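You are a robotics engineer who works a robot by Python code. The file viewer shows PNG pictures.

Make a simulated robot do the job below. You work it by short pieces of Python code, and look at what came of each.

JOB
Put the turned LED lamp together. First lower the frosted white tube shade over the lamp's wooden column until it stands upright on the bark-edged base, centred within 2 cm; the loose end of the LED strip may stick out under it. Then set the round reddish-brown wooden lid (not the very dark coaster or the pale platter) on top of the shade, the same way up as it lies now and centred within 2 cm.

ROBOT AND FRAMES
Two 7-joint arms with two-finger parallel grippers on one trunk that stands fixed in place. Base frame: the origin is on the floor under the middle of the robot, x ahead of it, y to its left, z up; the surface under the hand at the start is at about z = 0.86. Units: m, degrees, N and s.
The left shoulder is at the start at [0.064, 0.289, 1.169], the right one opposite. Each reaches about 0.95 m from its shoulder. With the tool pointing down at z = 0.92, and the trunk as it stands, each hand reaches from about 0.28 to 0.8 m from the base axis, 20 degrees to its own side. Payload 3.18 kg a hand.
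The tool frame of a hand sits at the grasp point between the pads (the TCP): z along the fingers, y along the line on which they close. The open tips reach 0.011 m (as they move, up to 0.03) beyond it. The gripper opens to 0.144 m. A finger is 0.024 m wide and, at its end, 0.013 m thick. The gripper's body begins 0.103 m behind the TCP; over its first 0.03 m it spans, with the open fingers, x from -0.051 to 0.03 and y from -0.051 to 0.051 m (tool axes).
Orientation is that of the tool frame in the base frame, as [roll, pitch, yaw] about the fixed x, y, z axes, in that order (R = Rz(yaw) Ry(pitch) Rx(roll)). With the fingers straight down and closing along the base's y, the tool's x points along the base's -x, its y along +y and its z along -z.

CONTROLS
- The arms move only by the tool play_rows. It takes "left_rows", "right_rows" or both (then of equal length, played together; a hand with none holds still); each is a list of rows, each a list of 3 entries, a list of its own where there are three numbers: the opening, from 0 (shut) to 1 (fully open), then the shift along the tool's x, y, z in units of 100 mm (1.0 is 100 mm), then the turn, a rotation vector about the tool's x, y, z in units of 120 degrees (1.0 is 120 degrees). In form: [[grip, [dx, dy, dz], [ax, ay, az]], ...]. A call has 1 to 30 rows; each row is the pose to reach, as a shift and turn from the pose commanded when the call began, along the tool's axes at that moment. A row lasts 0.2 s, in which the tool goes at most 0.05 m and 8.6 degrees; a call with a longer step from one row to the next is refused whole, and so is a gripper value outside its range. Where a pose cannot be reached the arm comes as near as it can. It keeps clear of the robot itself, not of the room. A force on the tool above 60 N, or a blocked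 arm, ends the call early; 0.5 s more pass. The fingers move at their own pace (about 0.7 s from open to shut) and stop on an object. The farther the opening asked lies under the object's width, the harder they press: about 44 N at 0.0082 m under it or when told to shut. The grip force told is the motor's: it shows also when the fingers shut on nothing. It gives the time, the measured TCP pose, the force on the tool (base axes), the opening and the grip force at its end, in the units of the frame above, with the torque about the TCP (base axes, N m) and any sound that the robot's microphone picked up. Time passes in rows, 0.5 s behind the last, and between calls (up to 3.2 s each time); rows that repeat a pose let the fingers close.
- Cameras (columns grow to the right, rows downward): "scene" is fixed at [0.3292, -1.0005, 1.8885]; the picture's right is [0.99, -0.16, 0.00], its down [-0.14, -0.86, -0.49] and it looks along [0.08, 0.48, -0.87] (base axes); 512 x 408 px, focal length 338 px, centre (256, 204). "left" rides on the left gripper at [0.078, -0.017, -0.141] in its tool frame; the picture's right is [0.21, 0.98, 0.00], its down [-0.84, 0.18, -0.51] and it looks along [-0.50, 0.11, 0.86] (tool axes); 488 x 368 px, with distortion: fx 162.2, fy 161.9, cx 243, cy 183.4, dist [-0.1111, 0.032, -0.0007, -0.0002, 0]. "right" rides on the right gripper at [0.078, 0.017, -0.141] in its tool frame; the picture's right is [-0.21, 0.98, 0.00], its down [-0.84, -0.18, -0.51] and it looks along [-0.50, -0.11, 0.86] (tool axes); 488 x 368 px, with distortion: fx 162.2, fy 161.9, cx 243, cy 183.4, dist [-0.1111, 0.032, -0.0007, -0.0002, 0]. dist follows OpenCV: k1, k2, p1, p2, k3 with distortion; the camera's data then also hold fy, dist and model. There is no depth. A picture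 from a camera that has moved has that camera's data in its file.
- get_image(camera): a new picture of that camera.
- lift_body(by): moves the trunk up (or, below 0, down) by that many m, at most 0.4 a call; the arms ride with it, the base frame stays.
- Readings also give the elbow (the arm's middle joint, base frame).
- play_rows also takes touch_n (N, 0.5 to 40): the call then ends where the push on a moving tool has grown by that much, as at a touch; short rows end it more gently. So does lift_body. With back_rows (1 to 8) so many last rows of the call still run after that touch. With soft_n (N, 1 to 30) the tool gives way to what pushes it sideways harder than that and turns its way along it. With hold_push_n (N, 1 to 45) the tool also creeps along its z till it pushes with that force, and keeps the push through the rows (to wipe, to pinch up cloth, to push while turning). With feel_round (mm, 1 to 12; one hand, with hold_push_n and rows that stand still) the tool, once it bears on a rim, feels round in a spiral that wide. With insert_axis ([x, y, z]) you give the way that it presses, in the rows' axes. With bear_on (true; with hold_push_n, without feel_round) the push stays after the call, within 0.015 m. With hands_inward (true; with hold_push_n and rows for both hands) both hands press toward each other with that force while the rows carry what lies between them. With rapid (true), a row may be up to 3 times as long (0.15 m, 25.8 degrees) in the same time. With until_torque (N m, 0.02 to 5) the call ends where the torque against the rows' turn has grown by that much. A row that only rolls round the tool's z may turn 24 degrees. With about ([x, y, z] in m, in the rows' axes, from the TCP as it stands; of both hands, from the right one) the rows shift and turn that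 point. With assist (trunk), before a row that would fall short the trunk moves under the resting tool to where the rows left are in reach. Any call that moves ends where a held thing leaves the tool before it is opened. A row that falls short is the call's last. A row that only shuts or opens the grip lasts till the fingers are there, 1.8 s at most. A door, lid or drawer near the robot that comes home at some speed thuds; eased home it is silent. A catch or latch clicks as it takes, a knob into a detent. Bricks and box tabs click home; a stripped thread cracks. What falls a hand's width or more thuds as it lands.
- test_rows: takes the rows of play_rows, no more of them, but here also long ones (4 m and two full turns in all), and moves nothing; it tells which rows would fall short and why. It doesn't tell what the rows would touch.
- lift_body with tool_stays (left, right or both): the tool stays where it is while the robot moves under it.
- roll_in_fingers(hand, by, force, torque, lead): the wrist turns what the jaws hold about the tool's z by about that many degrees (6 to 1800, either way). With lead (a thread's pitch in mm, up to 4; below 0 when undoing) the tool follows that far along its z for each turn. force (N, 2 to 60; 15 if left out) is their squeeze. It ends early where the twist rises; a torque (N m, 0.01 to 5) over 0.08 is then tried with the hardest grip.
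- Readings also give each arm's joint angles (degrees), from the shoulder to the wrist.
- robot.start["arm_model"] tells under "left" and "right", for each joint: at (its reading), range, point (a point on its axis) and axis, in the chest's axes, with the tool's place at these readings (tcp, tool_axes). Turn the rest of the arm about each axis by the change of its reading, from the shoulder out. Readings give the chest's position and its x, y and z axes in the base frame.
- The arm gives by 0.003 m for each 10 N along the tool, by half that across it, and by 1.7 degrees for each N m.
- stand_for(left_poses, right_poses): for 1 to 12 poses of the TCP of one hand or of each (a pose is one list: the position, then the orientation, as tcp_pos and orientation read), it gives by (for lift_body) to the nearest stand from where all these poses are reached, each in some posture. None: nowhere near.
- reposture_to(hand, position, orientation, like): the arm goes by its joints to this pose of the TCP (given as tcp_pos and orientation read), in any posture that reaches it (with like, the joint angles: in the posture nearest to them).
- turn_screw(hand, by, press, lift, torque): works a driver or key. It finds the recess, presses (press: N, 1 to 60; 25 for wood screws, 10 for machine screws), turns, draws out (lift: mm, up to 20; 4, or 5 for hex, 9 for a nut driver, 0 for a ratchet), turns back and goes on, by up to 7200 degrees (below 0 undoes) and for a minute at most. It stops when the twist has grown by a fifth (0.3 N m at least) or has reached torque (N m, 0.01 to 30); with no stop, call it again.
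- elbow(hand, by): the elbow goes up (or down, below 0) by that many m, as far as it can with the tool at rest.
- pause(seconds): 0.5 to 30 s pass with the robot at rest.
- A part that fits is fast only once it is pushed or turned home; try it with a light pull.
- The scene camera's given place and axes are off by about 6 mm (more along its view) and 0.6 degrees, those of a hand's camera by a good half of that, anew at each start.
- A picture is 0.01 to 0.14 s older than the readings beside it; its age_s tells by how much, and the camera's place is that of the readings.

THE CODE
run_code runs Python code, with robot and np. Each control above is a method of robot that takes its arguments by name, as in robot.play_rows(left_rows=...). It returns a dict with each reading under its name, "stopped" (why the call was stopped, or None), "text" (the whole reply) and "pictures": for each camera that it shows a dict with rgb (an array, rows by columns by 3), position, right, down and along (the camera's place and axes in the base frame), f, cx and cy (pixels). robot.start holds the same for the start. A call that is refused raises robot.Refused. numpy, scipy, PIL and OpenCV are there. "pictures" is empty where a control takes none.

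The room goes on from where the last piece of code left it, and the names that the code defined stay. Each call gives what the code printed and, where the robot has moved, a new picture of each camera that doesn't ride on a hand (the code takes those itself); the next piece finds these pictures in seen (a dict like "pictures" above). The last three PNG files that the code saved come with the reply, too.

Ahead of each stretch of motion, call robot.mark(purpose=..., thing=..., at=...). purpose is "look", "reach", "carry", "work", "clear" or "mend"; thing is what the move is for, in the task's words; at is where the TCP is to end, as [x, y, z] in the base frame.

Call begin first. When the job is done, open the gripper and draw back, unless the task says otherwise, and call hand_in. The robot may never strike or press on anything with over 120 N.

Request:
begin()

```text
The code runs in /workdir/runs/start0.
time: 0.0
left_tcp_pos: [0.4185, -0.0071, 1.182]
left_orientation: [-180.0, 0.0, -179.9]
left_wrist_force: [0.4, 0.1, 0.4]
left_torque: [0.0, 0.03, 0.03]
left_gripper_width: 0.1438
left_grasp_force: 0.1
left_joint angles: [130.5, 10.0, -90.0, 91.8, -92.5, 116.5, -135.5]
left_elbow: [0.3538, 0.3216, 1.3861]
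right_tcp_pos: [0.3685, -0.4769, 1.2123]
right_orientation: [179.8, 0.0, 179.9]
right_wrist_force: [0.1, 0.4, -0.3]
right_torque: [0.02, -0.01, 0.0]
right_gripper_width: 0.1438
right_grasp_force: 0.0
right_joint angles: [7.0, 116.2, 27.3, 107.6, -106.2, 137.8, 156.9]
right_elbow: [0.0841, -0.6087, 1.3427]
trunk travel left (down, up): [-0.25, 0.119]
chest position: [0.0439, 0.0002, 1.17]
chest axes: [[0.9978, 0.0002, -0.0661], [-0.0002, 1.0, 0.0], [0.0661, 0.0, 0.9978]]
at 0 s; pictures: scene
```

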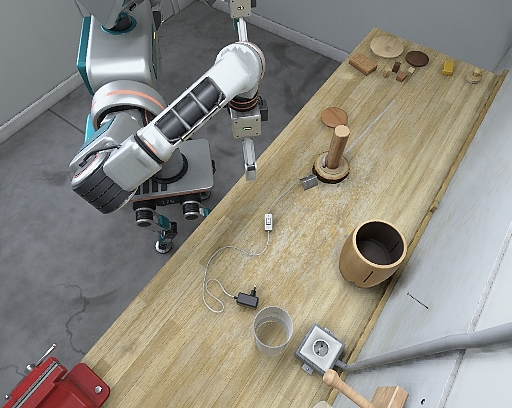

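```python
import numpy as np, cv2
from PIL import Image
print(robot.start.keys())
print(robot.start['arm_model'])
pics={}
for c in ['scene','left','right']:
    r=robot.get_image(camera=c)
    p=r['pictures'][c]
    pics[c]=p
    print(c,{k:v for k,v in p.items() if k!='rgb'})
    im=Image.fromarray(p['rgb'])
    im.resize((im.width*3,im.height*3),Image.LANCZOS).save(f'{c}0.png')
```

```text
dict_keys(['stopped', 'text', 'time', 'left_tcp_pos', 'left_orientation', 'left_wrist_force', 'left_torque', 'left_gripper_width', 'left_grasp_force', 'left_joint angles', 'left_elbow', 'right_tcp_pos', 'right_orientation', 'right_wrist_force', 'right_torque', 'right_gripper_width', 'right_grasp_force', 'right_joint angles', 'right_elbow', 'trunk travel left (down, up)', 'chest position', 'chest axes', 'pictures', 'arm_model'])
{'left': {'at': [130.5, 10.05, -89.99, 91.84, -92.54, 116.49, -135.46], 'range': [[-66.0, 170.0], [-23.0, 147.0], [-147.0, 147.0], [2.0, 144.0], [-164.0, 164.0], [-164.0, 164.0], [-172.0, 172.0]], 'point': [[0.02, 0.2156, 0.0], [0.02, 0.2886, 0.0], [0.1018, 0.3076, 0.0698], [0.2967, 0.3213, 0.2363], [0.3319, 0.2193, 0.2664], [0.3567, -0.0068, 0.2876], [0.3604, -0.0069, 0.2327]], 'axis': [[0.0, -1.0, 0.0], [-0.6494, 0.0, 0.7604], [-0.7488, -0.1745, -0.6395], [0.6494, -0.0001, -0.7604], [-0.1085, 0.9898, -0.0928], [0.5719, 0.6185, 0.5388], [-0.0667, 0.0011, 0.9978]], 'slides': [False, False, False, False, False, False, False], 'tcp': [0.3734, -0.0071, 0.0371], 'tool_axes': [[-0.9978, -0.0014, -0.0667], [-0.0013, 1.0, -0.0012], [0.0667, -0.0011, -0.9978]]}, 'right': {'at': [6.96, 116.24, 27.35, 107.61, -106.24, 137.78, 156.94], 'range': [[-66.0, 170.0], [-23.0, 147.0], [-147.0, 147.0], [2.0, 144.0], [-164.0, 164.0], [-164.0, 164.0], [-172.0, 172.0]], 'point': [[0.02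, -0.2156, 0.0], [0.02, -0.2886, 0.0], [0.0142, -0.3865, 0.0479], [0.0265, -0.6087, 0.1759], [0.1198, -0.5836, 0.2325], [0.3046, -0.4773, 0.3147], [0.3082, -0.4773, 0.2598]], 'axis': [[0.0, -1.0, 0.0], [-0.9926, 0.0, -0.1212], [-0.0536, -0.897, 0.4389], [-0.5525, 0.3927, 0.7352], [0.809, 0.4649, 0.3597], [0.3717, 0.7971, -0.4758], [0.0659, 0.0011, -0.9978]], 'slides': [False, False, False, False, False, False, False], 'tcp': [0.3211, -0.4771, 0.0643], 'tool_axes': [[-0.9978, 0.0004, -0.0659], [0.0004, 1.0, 0.0012], [0.0659, 0.0011, -0.9978]]}}
scene {'position': array([ 0.3292, -1.0005,  1.8885]), 'right': array([ 0.9873, -0.1591,  0.    ]), 'down': array([-0.1387, -0.8605, -0.4902]), 'along': array([ 0.078 ,  0.4839, -0.8716]), 'f': 337.7, 'cx': 256.0, 'cy': 204.0, 'age_s': 0.045}
left {'position': array([ 0.3418, -0.0238,  1.3227]), 'right': array([-2.105e-01,  9.775e-01, -9.000e-04]), 'down': array([0.8416, 0.1817, 0.5087]), 'along': array([ 0.4975,  0.1063, -0.861 ]), 'f': 162.2, 'cx': 243.0, 'cy': 183.4, 'fy': 161.9, 'dist': array([-0.1111,  0.032 , -0.0007, -0.0002,  0.    ]), 'model': 'radial', 'age_s': 0.042}
right {'position': array([ 0.29 , -0.46 ,  1.354]), 'right': array([0.2083, 0.978 , 0.0013]), 'down': array([ 0.8428, -0.1802,  0.5071]), 'along': array([ 0.4963, -0.1045, -0.8619]), 'f': 162.2, 'cx': 243.0, 'cy': 183.4, 'fy': 161.9, 'dist': array([-0.1111,  0.032 , -0.0007, -0.0002,  0.    ]), 'model': 'radial', 'age_s': 0.024}
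at 0 s; pictures: scene0.png, left0.png, right0.png
```

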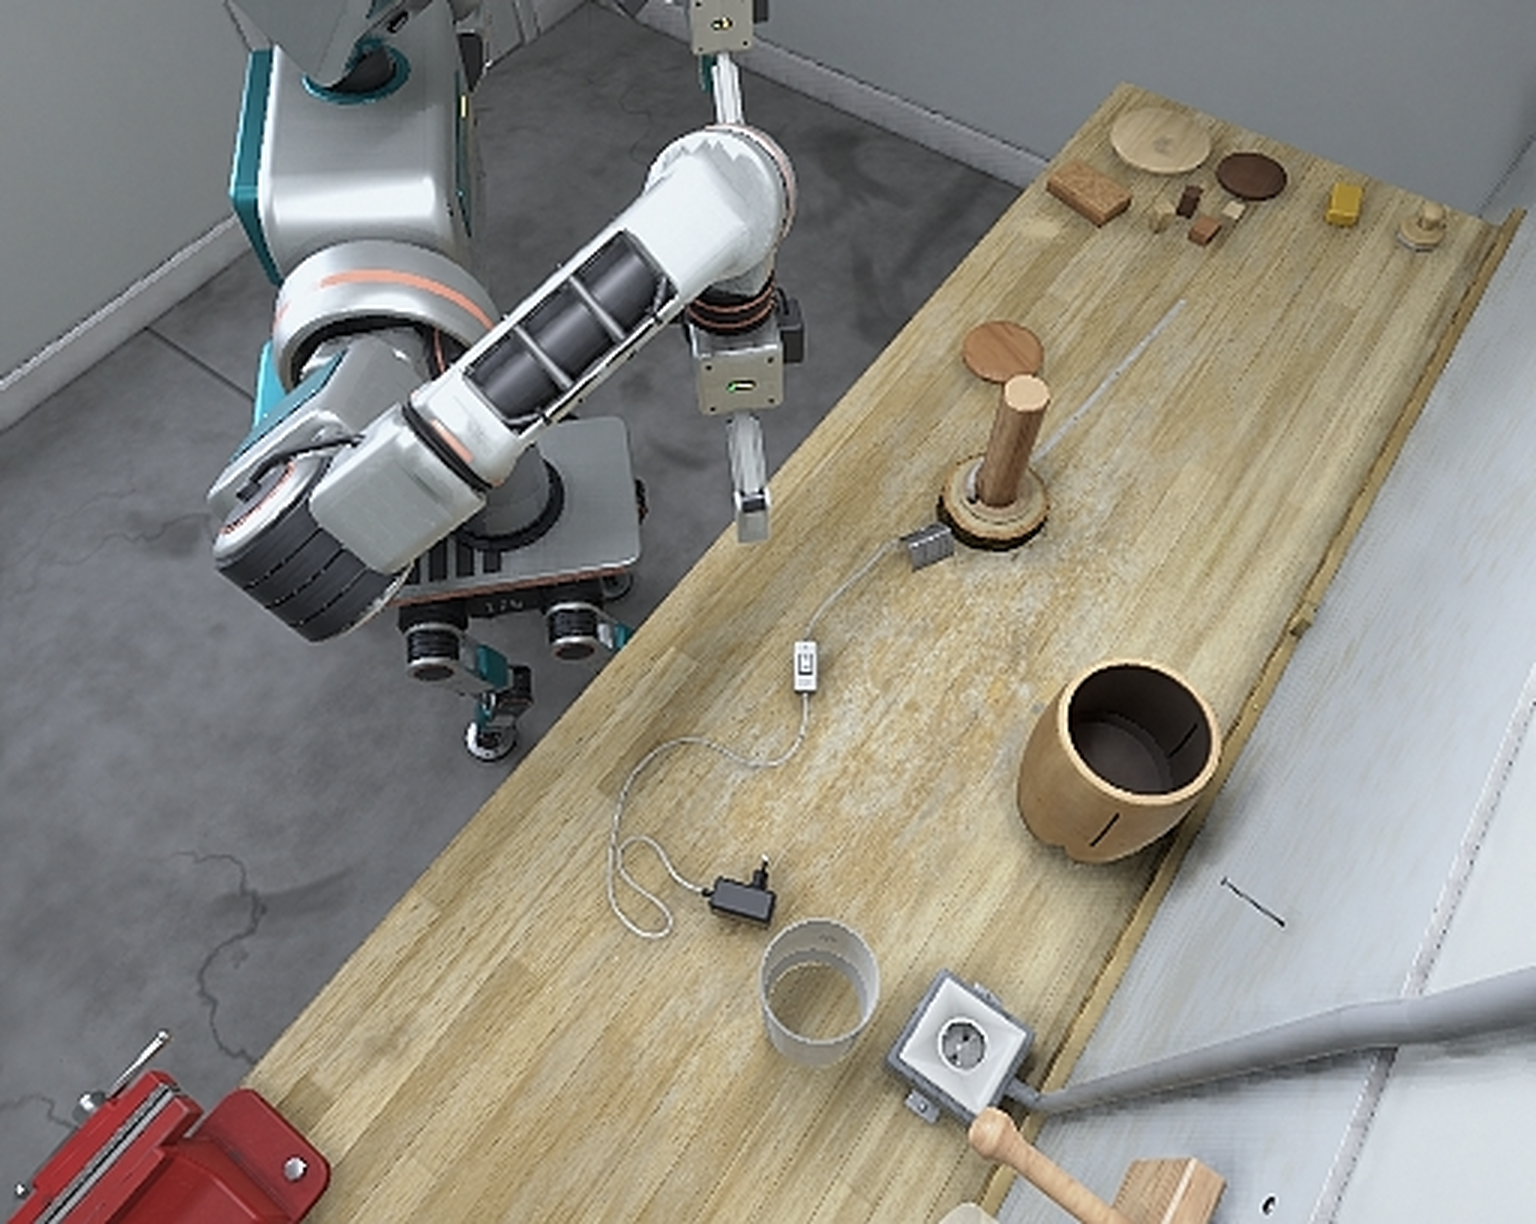

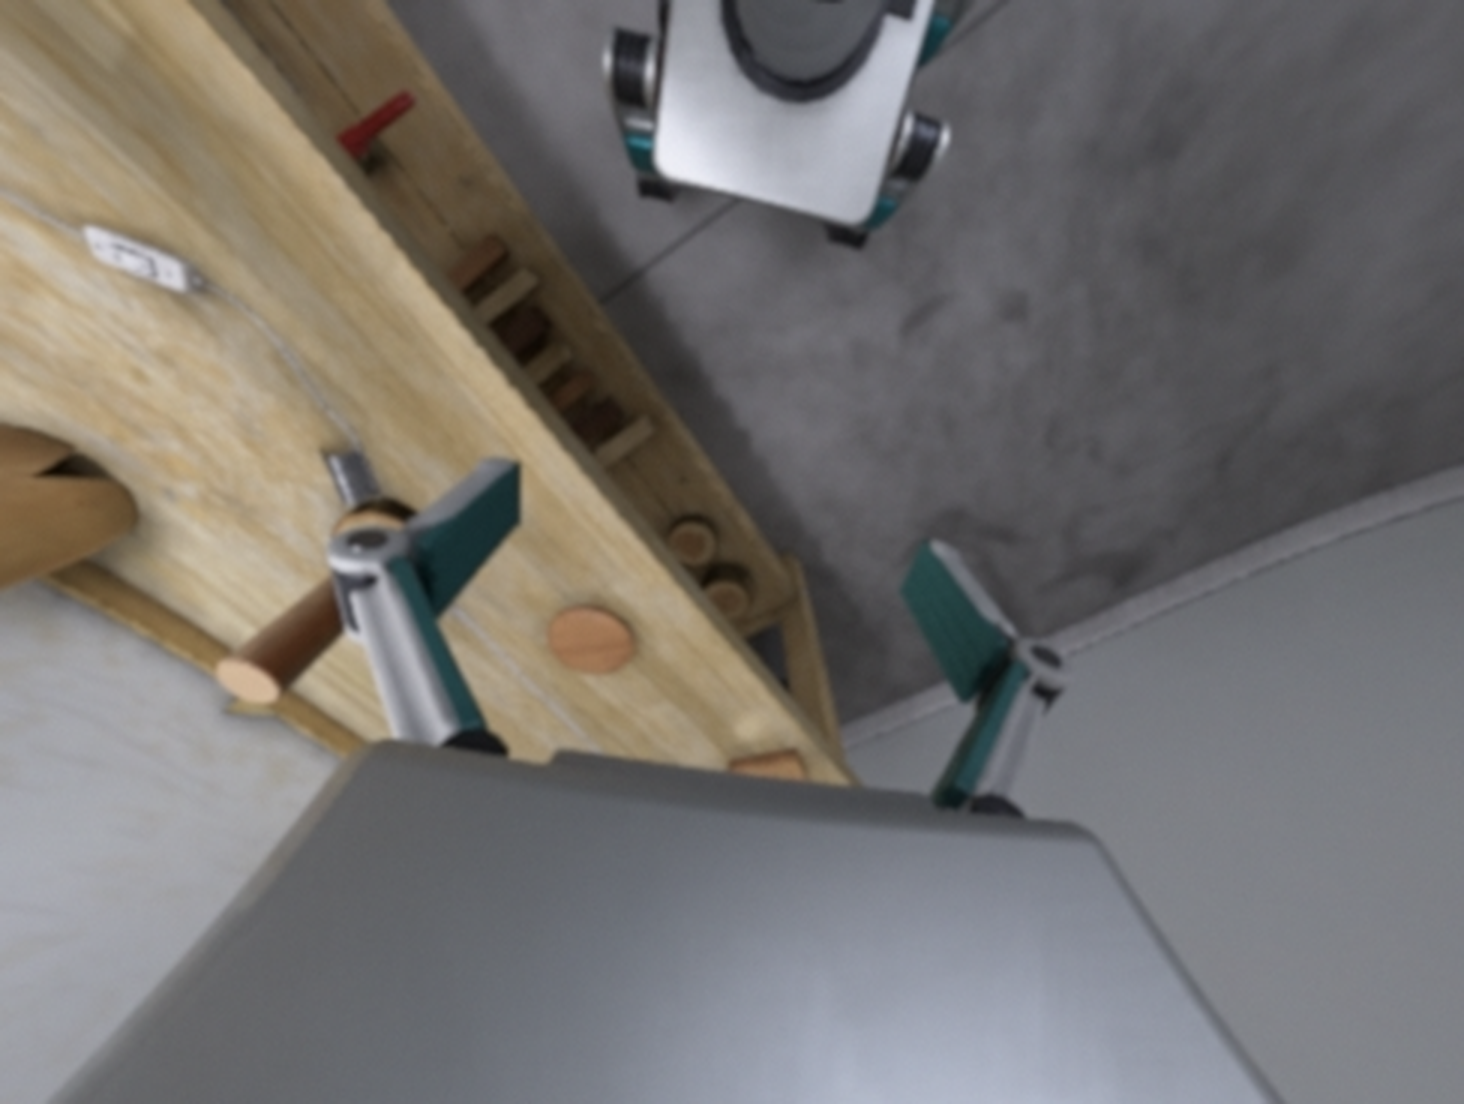

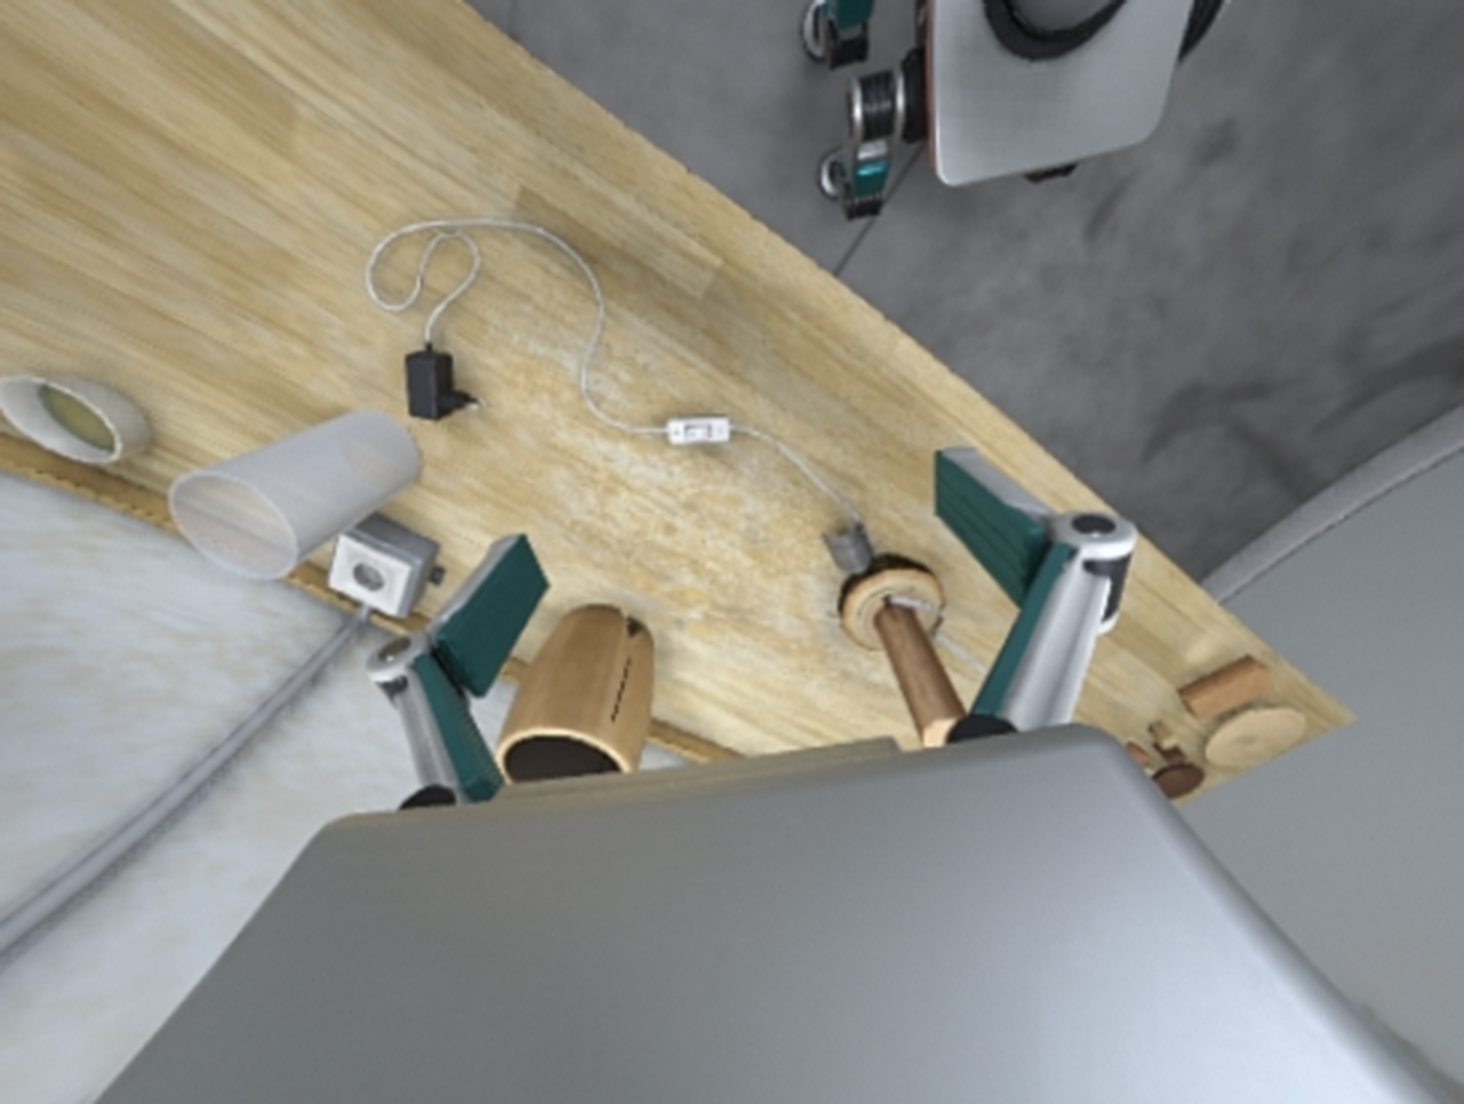

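```python
def ray(p,u,v):
    if 'dist' in p:
        K=np.array([[p['f'],0,p['cx']],[0,p['fy'],p['cy']],[0,0,1.]])
        x,y=cv2.undistortPointsIter(np.array([[[u,v]]],float),K,np.array(p['dist']),None,None,(3,100,1e-9))[0,0]
    else:
        x,y=(u-p['cx'])/p['f'],(v-p['cy'])/p['f']
    d=p['right']*x+p['down']*y+p['along']
    return np.array(p['position']),d/np.linalg.norm(d)
def proj(p,X):
    X=np.atleast_2d(X)-p['position']
    z=X@p['along'];x=X@p['right']/z;y=X@p['down']/z
    if 'dist' in p:
        k1,k2,p1,p2,k3=p['dist'];r2=x*x+y*y
        s=1+k1*r2+k2*r2*r2+k3*r2**3
        x,y=x*s+2*p1*x*y+p2*(r2+2*x*x),y*s+p1*(r2+2*y*y)+2*p2*x*y
        return np.c_[p['f']*x+p['cx'],p['fy']*y+p['cy']]
    return np.c_[p['f']*x+p['cx'],p['f']*y+p['cy']]
def onz(p,u,v,z):
    o,d=ray(p,u,v);return o+d*(z-o[2])/d[2]
def tri(*obs):
    A=np.zeros((3,3));b=np.zeros(3)
    for p,u,v in obs:
        o,d=ray(p,u,v);M=np.eye(3)-np.outer(d,d);A+=M;b+=M@o
    X=np.linalg.solve(A,b)
    return X,[np.round(proj(p,X)[0]-[u,v],2) for p,u,v in obs]
def crop(p,box,s,name,curves=(),grid=True):
    x0,y0,x1,y1=box
    im=Image.fromarray(p['rgb']).crop(box).resize(((x1-x0)*s,(y1-y0)*s),Image.BICUBIC)
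    a=np.array(im).copy()
    for c in curves:
        uv=proj(p,c)
        for q in uv:
            if np.all(np.isfinite(q)):
                cv2.circle(a,(int(round((q[0]-x0+.5)*s-.5)),int(round((q[1]-y0+.5)*s-.5))),1,(255,0,0),-1)
    if grid:
        for u in range((x0//10+1)*10,x1,10):
            X=int((u-x0+.5)*s);cv2.line(a,(X,0),(X,8),(255,255,0),1);cv2.putText(a,str(u),(X-12,20),0,.4,(0,0,255),1)
        for v in range((y0//10+1)*10,y1,10):
            Y=int((v-y0+.5)*s);cv2.line(a,(0,Y),(8,Y),(255,255,0),1);cv2.putText(a,str(v),(10,Y+4),0,.4,(0,0,255),1)
    Image.fromarray(a).save(name)
def circ(c,r,n=72):
    t=np.linspace(0,2*np.pi,n,endpoint=False)
    return np.c_[c[0]+r*np.cos(t),c[1]+r*np.sin(t),np.full(n,c[2])]
S,L,Rr=pics['scene'],pics['left'],pics['right']
crop(S,(290,95,400,200),10,'a.png')
crop(S,(230,285,340,380),10,'b.png')
crop(Rr,(45,120,155,210),10,'c.png')
```

```text
at 0 s; pictures: a.png, b.png, c.png
```

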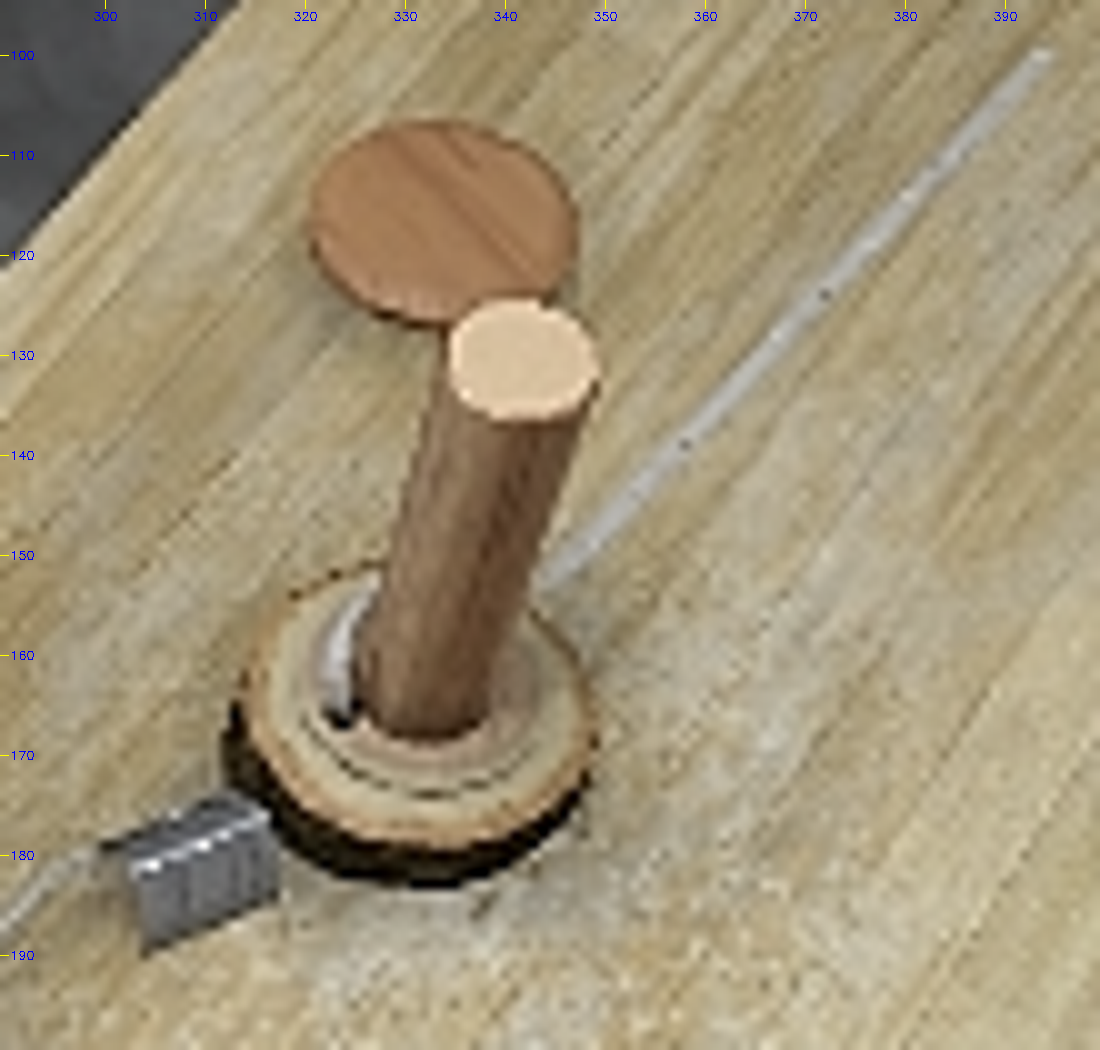

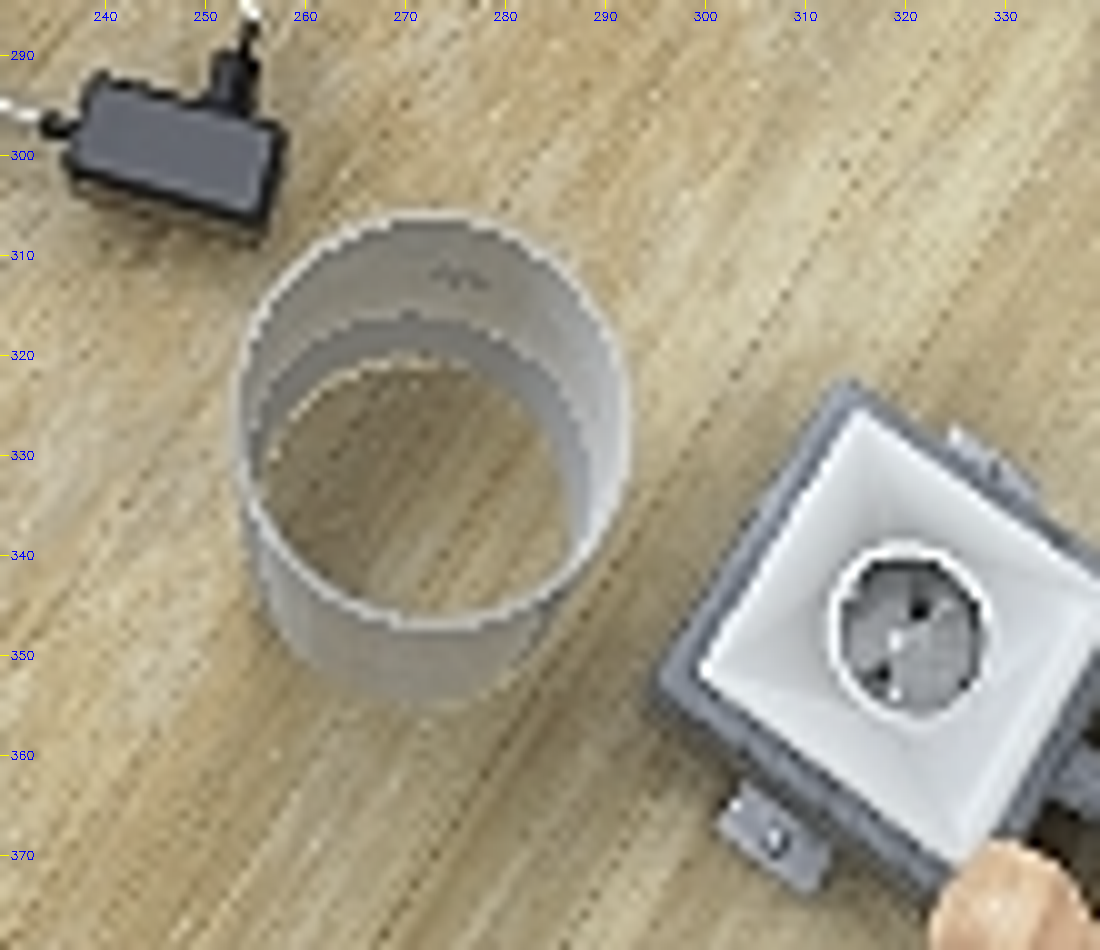

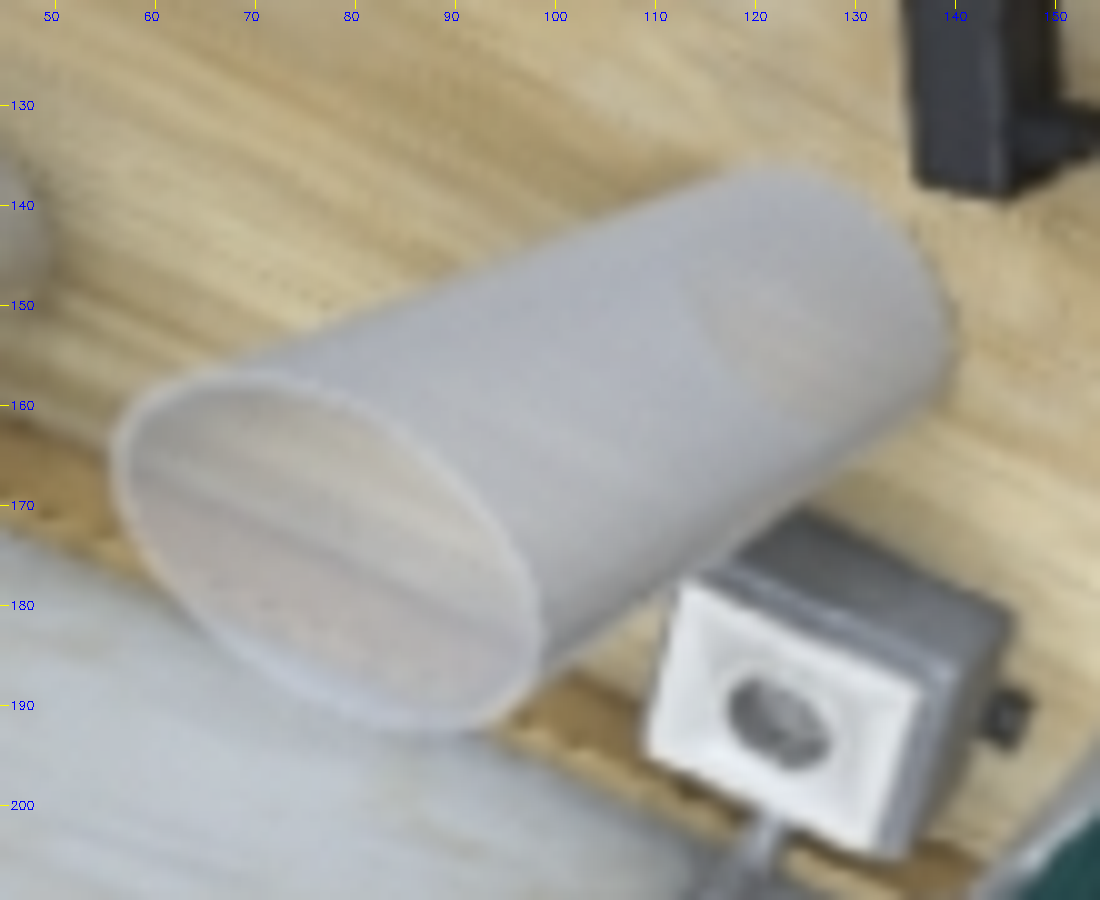

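```python
crop(Rr,(255,160,345,260),10,'a.png')
crop(L,(60,135,160,245),10,'b.png')
crop(L,(165,185,235,240),14,'c.png')
```

```text
at 0 s; pictures: a.png, b.png, c.png
```

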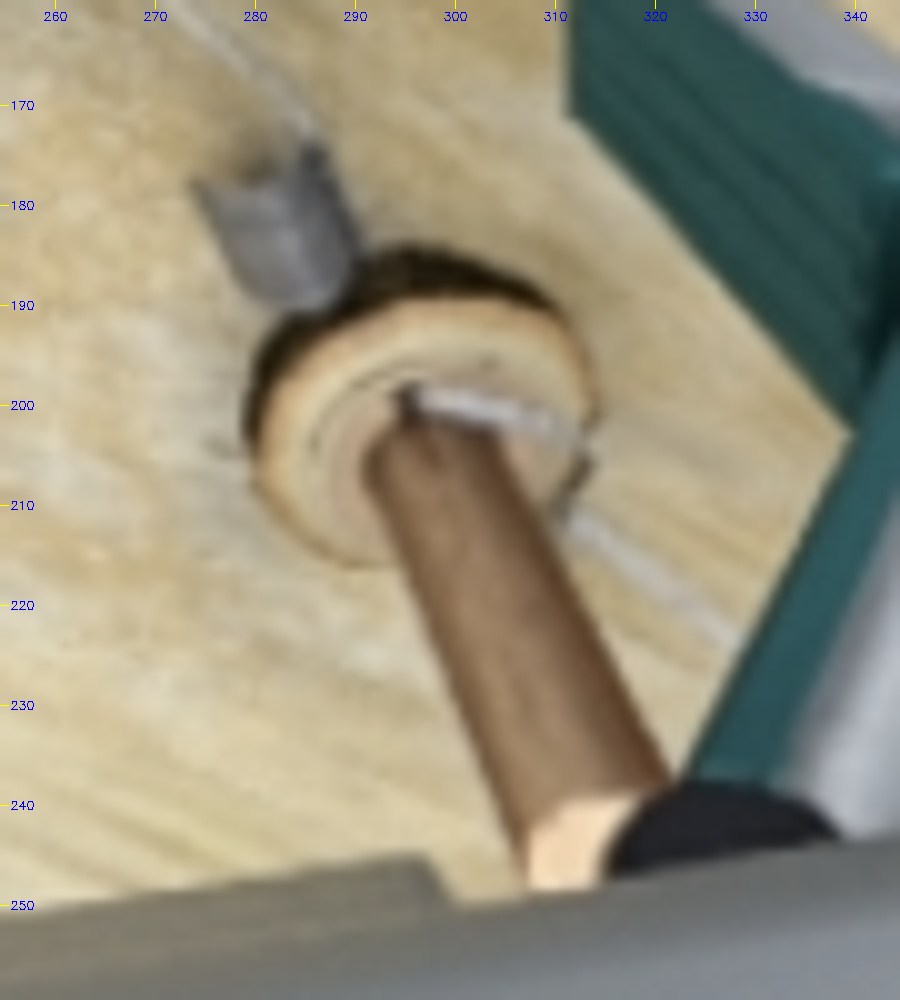

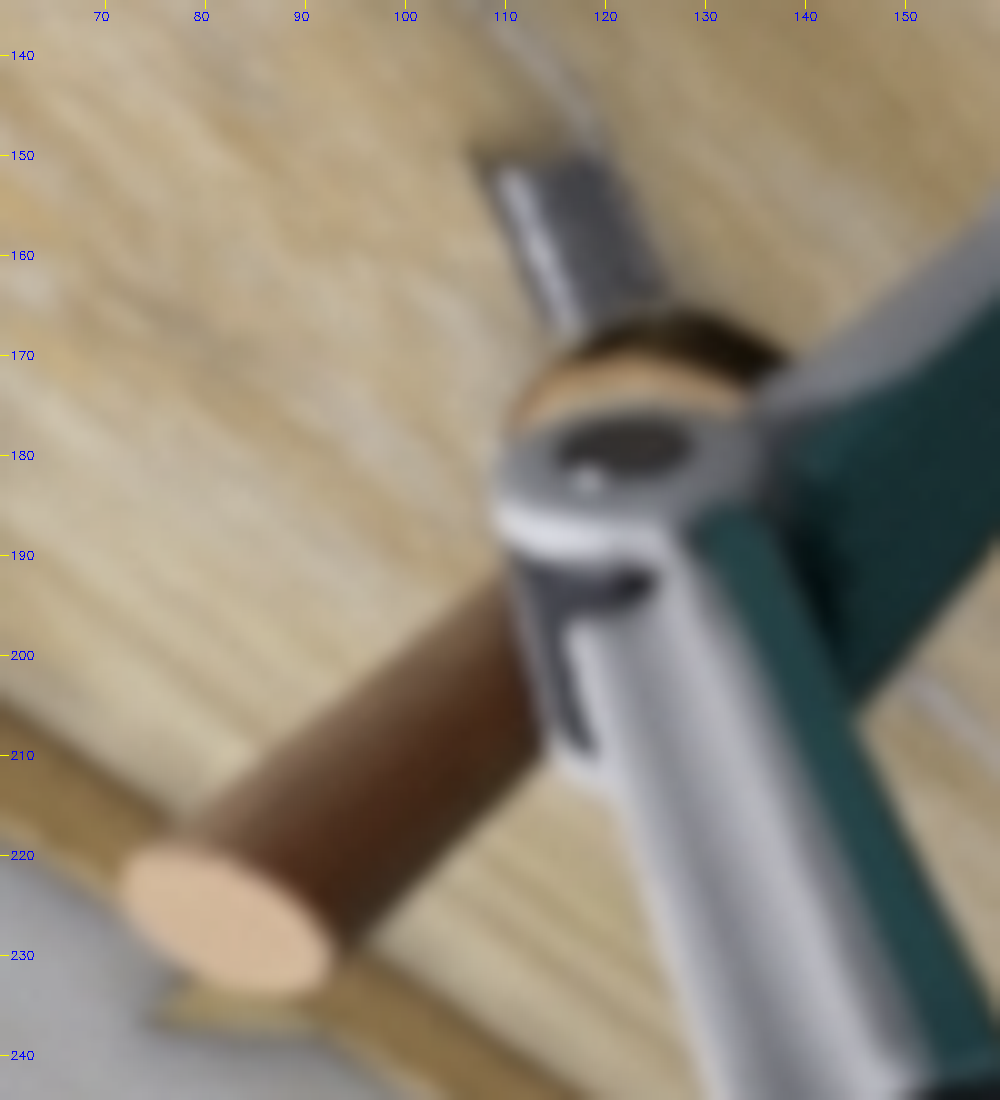

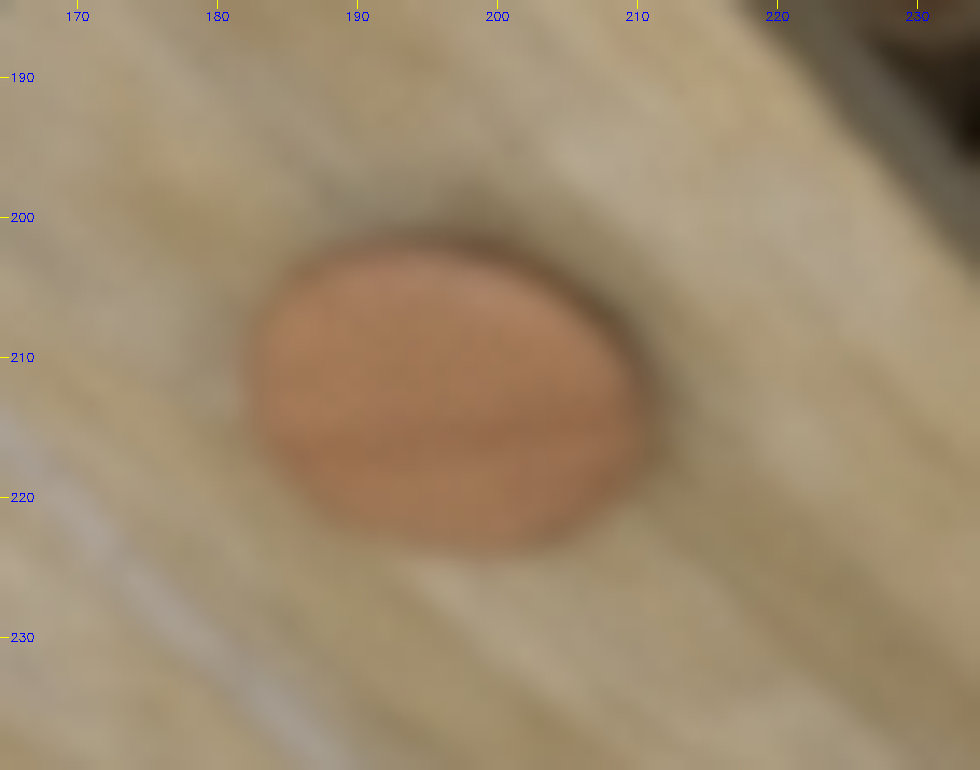

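```python
from scipy.optimize import least_squares
print('col top',tri((S,341.8,130.4),(L,82.4,226.4)))
print('col top3',tri((S,341.8,130.4),(L,82.4,226.4),(Rr,316,246)))
print('lid',tri((S,333.8,116.6),(L,196.5,213.2)))
print('base',tri((S,331.3,164.8),(Rr,297,202.8)))
print('hole',tri((S,323.7,166.5),(Rr,295.2,199.3)))
print('tube top',tri((S,272.7,326.6),(Rr,77.4,174.6)))
print('tube bot',tri((S,271.5,337.8),(Rr,126,150)))
print('switch',tri((S,268.5,222),(Rr,232.8,143.2),(L,45,86)))
print('socket',tri((S,320.6,348),(Rr,122.3,191.6)))
def fitc(obs,x0):
    def res(x):
        out=[]
        for p,pts in obs:
            uv=proj(p,circ(x[:3],x[3],720))
            for q in pts:
                d=np.linalg.norm(uv-q,axis=1);i=d.argmin()
                t=uv[(i+1)%720]-uv[i-1];t/=np.linalg.norm(t)
                out.append(np.cross(t,q-uv[i]))
        return np.array(out)
    r=least_squares(res,x0,diff_step=1e-4,x_scale=0.01);return r.x,np.round(r.fun,1)
def cp(box,s,pts): return np.array([[box[0]+x/s-.5,box[1]+y/s-.5] for x,y in pts])
tS=cp((230,285),10,[(430,212),(632,410),(425,632),(233,410),(300,262),(570,265),(580,555),(285,560)])
tR=cp((45,120),10,[(110,450),(240,370),(430,735),(545,640),(400,415),(500,510),(200,635),(140,550),(320,715)])
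print(fitc([(S,tS),(Rr,tR)],[.3,-.8,1.05,.05]))
bS=cp((230,285),10,[(420,708),(300,672),(520,660)])
bR=cp((45,120),10,[(770,165),(850,195),(920,260),(955,340),(930,410)])
print(fitc([(S,bS),(Rr,bR)],[.37,-.87,.86,.05]))
```

```text
col top (array([ 0.69729485, -0.34131979,  1.07716702]), [array([-3.03,  2.99]), array([0.27, 5.31])])
col top3 (array([ 0.69600161, -0.33990484,  1.07431448]), [array([-3.75,  3.31]), array([1.69, 4.14]), array([0.05, 1.98])])
lid (array([ 0.77735725, -0.10426914,  0.87759968]), [array([-2.77,  2.88]), array([0.53, 4.07])])
base (array([ 0.71334441, -0.32528892,  0.86512096]), [array([-1.78,  3.33]), array([2.7 , 2.42])])
hole (array([ 0.67911592, -0.33734881,  0.8820141 ]), [array([-1.57,  2.83]), array([2.38, 2.16])])
tube top (array([ 0.37728024, -0.87075465,  1.04560124]), [array([-5.39,  1.69]), array([3.96, 4.96])])
tube bot (array([ 0.38134637, -0.87118496,  0.86107562]), [array([-4.65,  1.38]), array([2.27, 3.83])])
switch (array([ 0.43272685, -0.51719747,  0.87634458]), [array([-4.89,  1.8 ]), array([1.34, 3.41]), array([1.59, 3.21])])
socket (array([ 0.5028579 , -0.92569838,  0.9146318 ]), [array([-4.64,  2.17]), array([2.3 , 3.36])])
(array([ 0.38026074, -0.86849062,  1.04718927, -0.05031802]), array([ 0.2,  3.2, -2. , -5.5, -3.1,  3.1,  1. , -5.1,  4.9,  4.7, -4.4,
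       -3.5,  3.1,  0.7, -0. ,  1.2, -1.8]))
(array([ 0.37507439, -0.86664933,  0.87363347,  0.04950793]), array([ 0.3, -3.6,  3.2,  2.1,  1.1,  0.3, -0.4, -2.7]))
at 0 s; pictures: none, as the robot has not moved
```

```python
from scipy.spatial.transform import Rotation as Rot
st=robot.start
def Rm(o): return Rot.from_euler('xyz',o,degrees=True).as_matrix()
def tips(pos,ori,w):
    Rt=Rm(ori);P=[]
    for sy in(-1,1):
        for sx in(-1,1):
            for dy in (0,0.013):
                P.append(np.array(pos)+Rt@np.array([sx*.012,sy*(w/2+dy),.011]))
    return np.array(P)
TR=tips(st['right_tcp_pos'],st['right_orientation'],.1438);TL=tips(st['left_tcp_pos'],st['left_orientation'],.1438)
crop(S,(215,0,290,190),6,'a.png',[TR,TL])
crop(Rr,(130,135,350,240),6,'b.png',[TR])
crop(L,(130,135,350,240),6,'c.png',[TL])
```

```text
at 0 s; pictures: a.png, b.png, c.png
```

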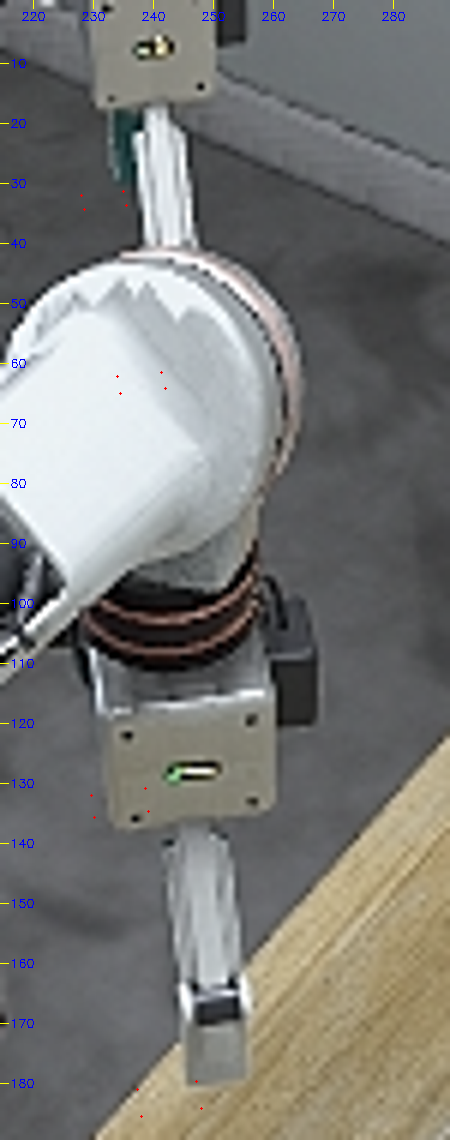

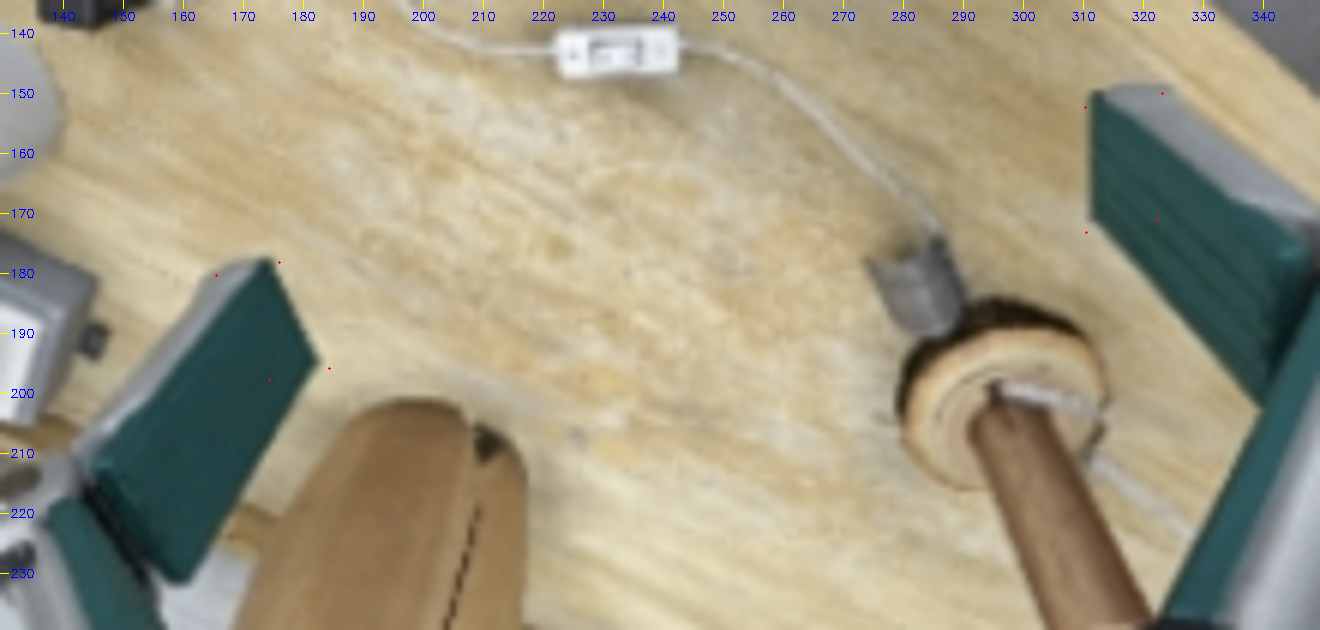

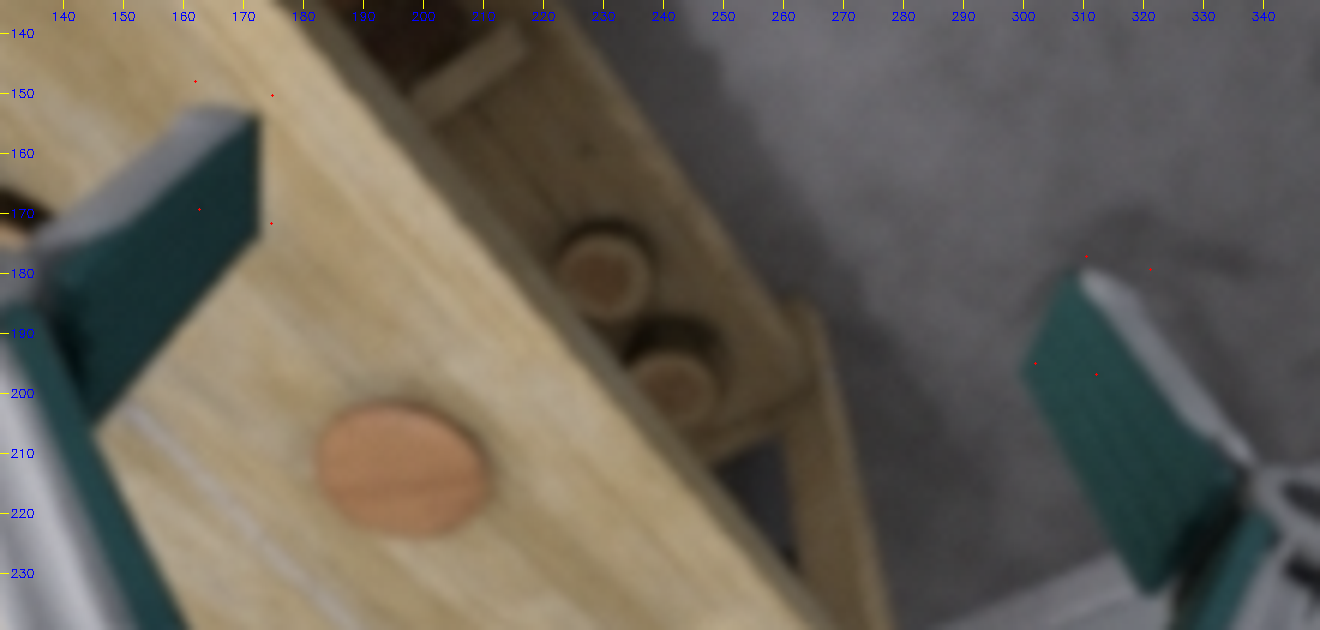

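```python
def multi(items,name):
    ims=[]
    for p,box,s in items:
        crop(p,box,s,'_t.jpg');ims.append(Image.open('_t.jpg').copy())
    W=sum(i.width for i in ims);H=max(i.height for i in ims)
    o=Image.new('RGB',(W,H));x=0
    for i in ims:o.paste(i,(x,0));x+=i.width
    o.save(name)
multi([(S,(250,205,290,245),12),(Rr,(213,125,253,165),12),(L,(22,65,72,105),12)],'a.png')
multi([(S,(340,20,450,95),8),(Rr,(370,210,460,275),8)],'b.png')
multi([(S,(225,278,270,318),12),(Rr,(125,105,170,145),12),(L,(230,240,290,270),8)],'c.png')
```

```text
at 0 s; pictures: a.png, b.png, c.png
```

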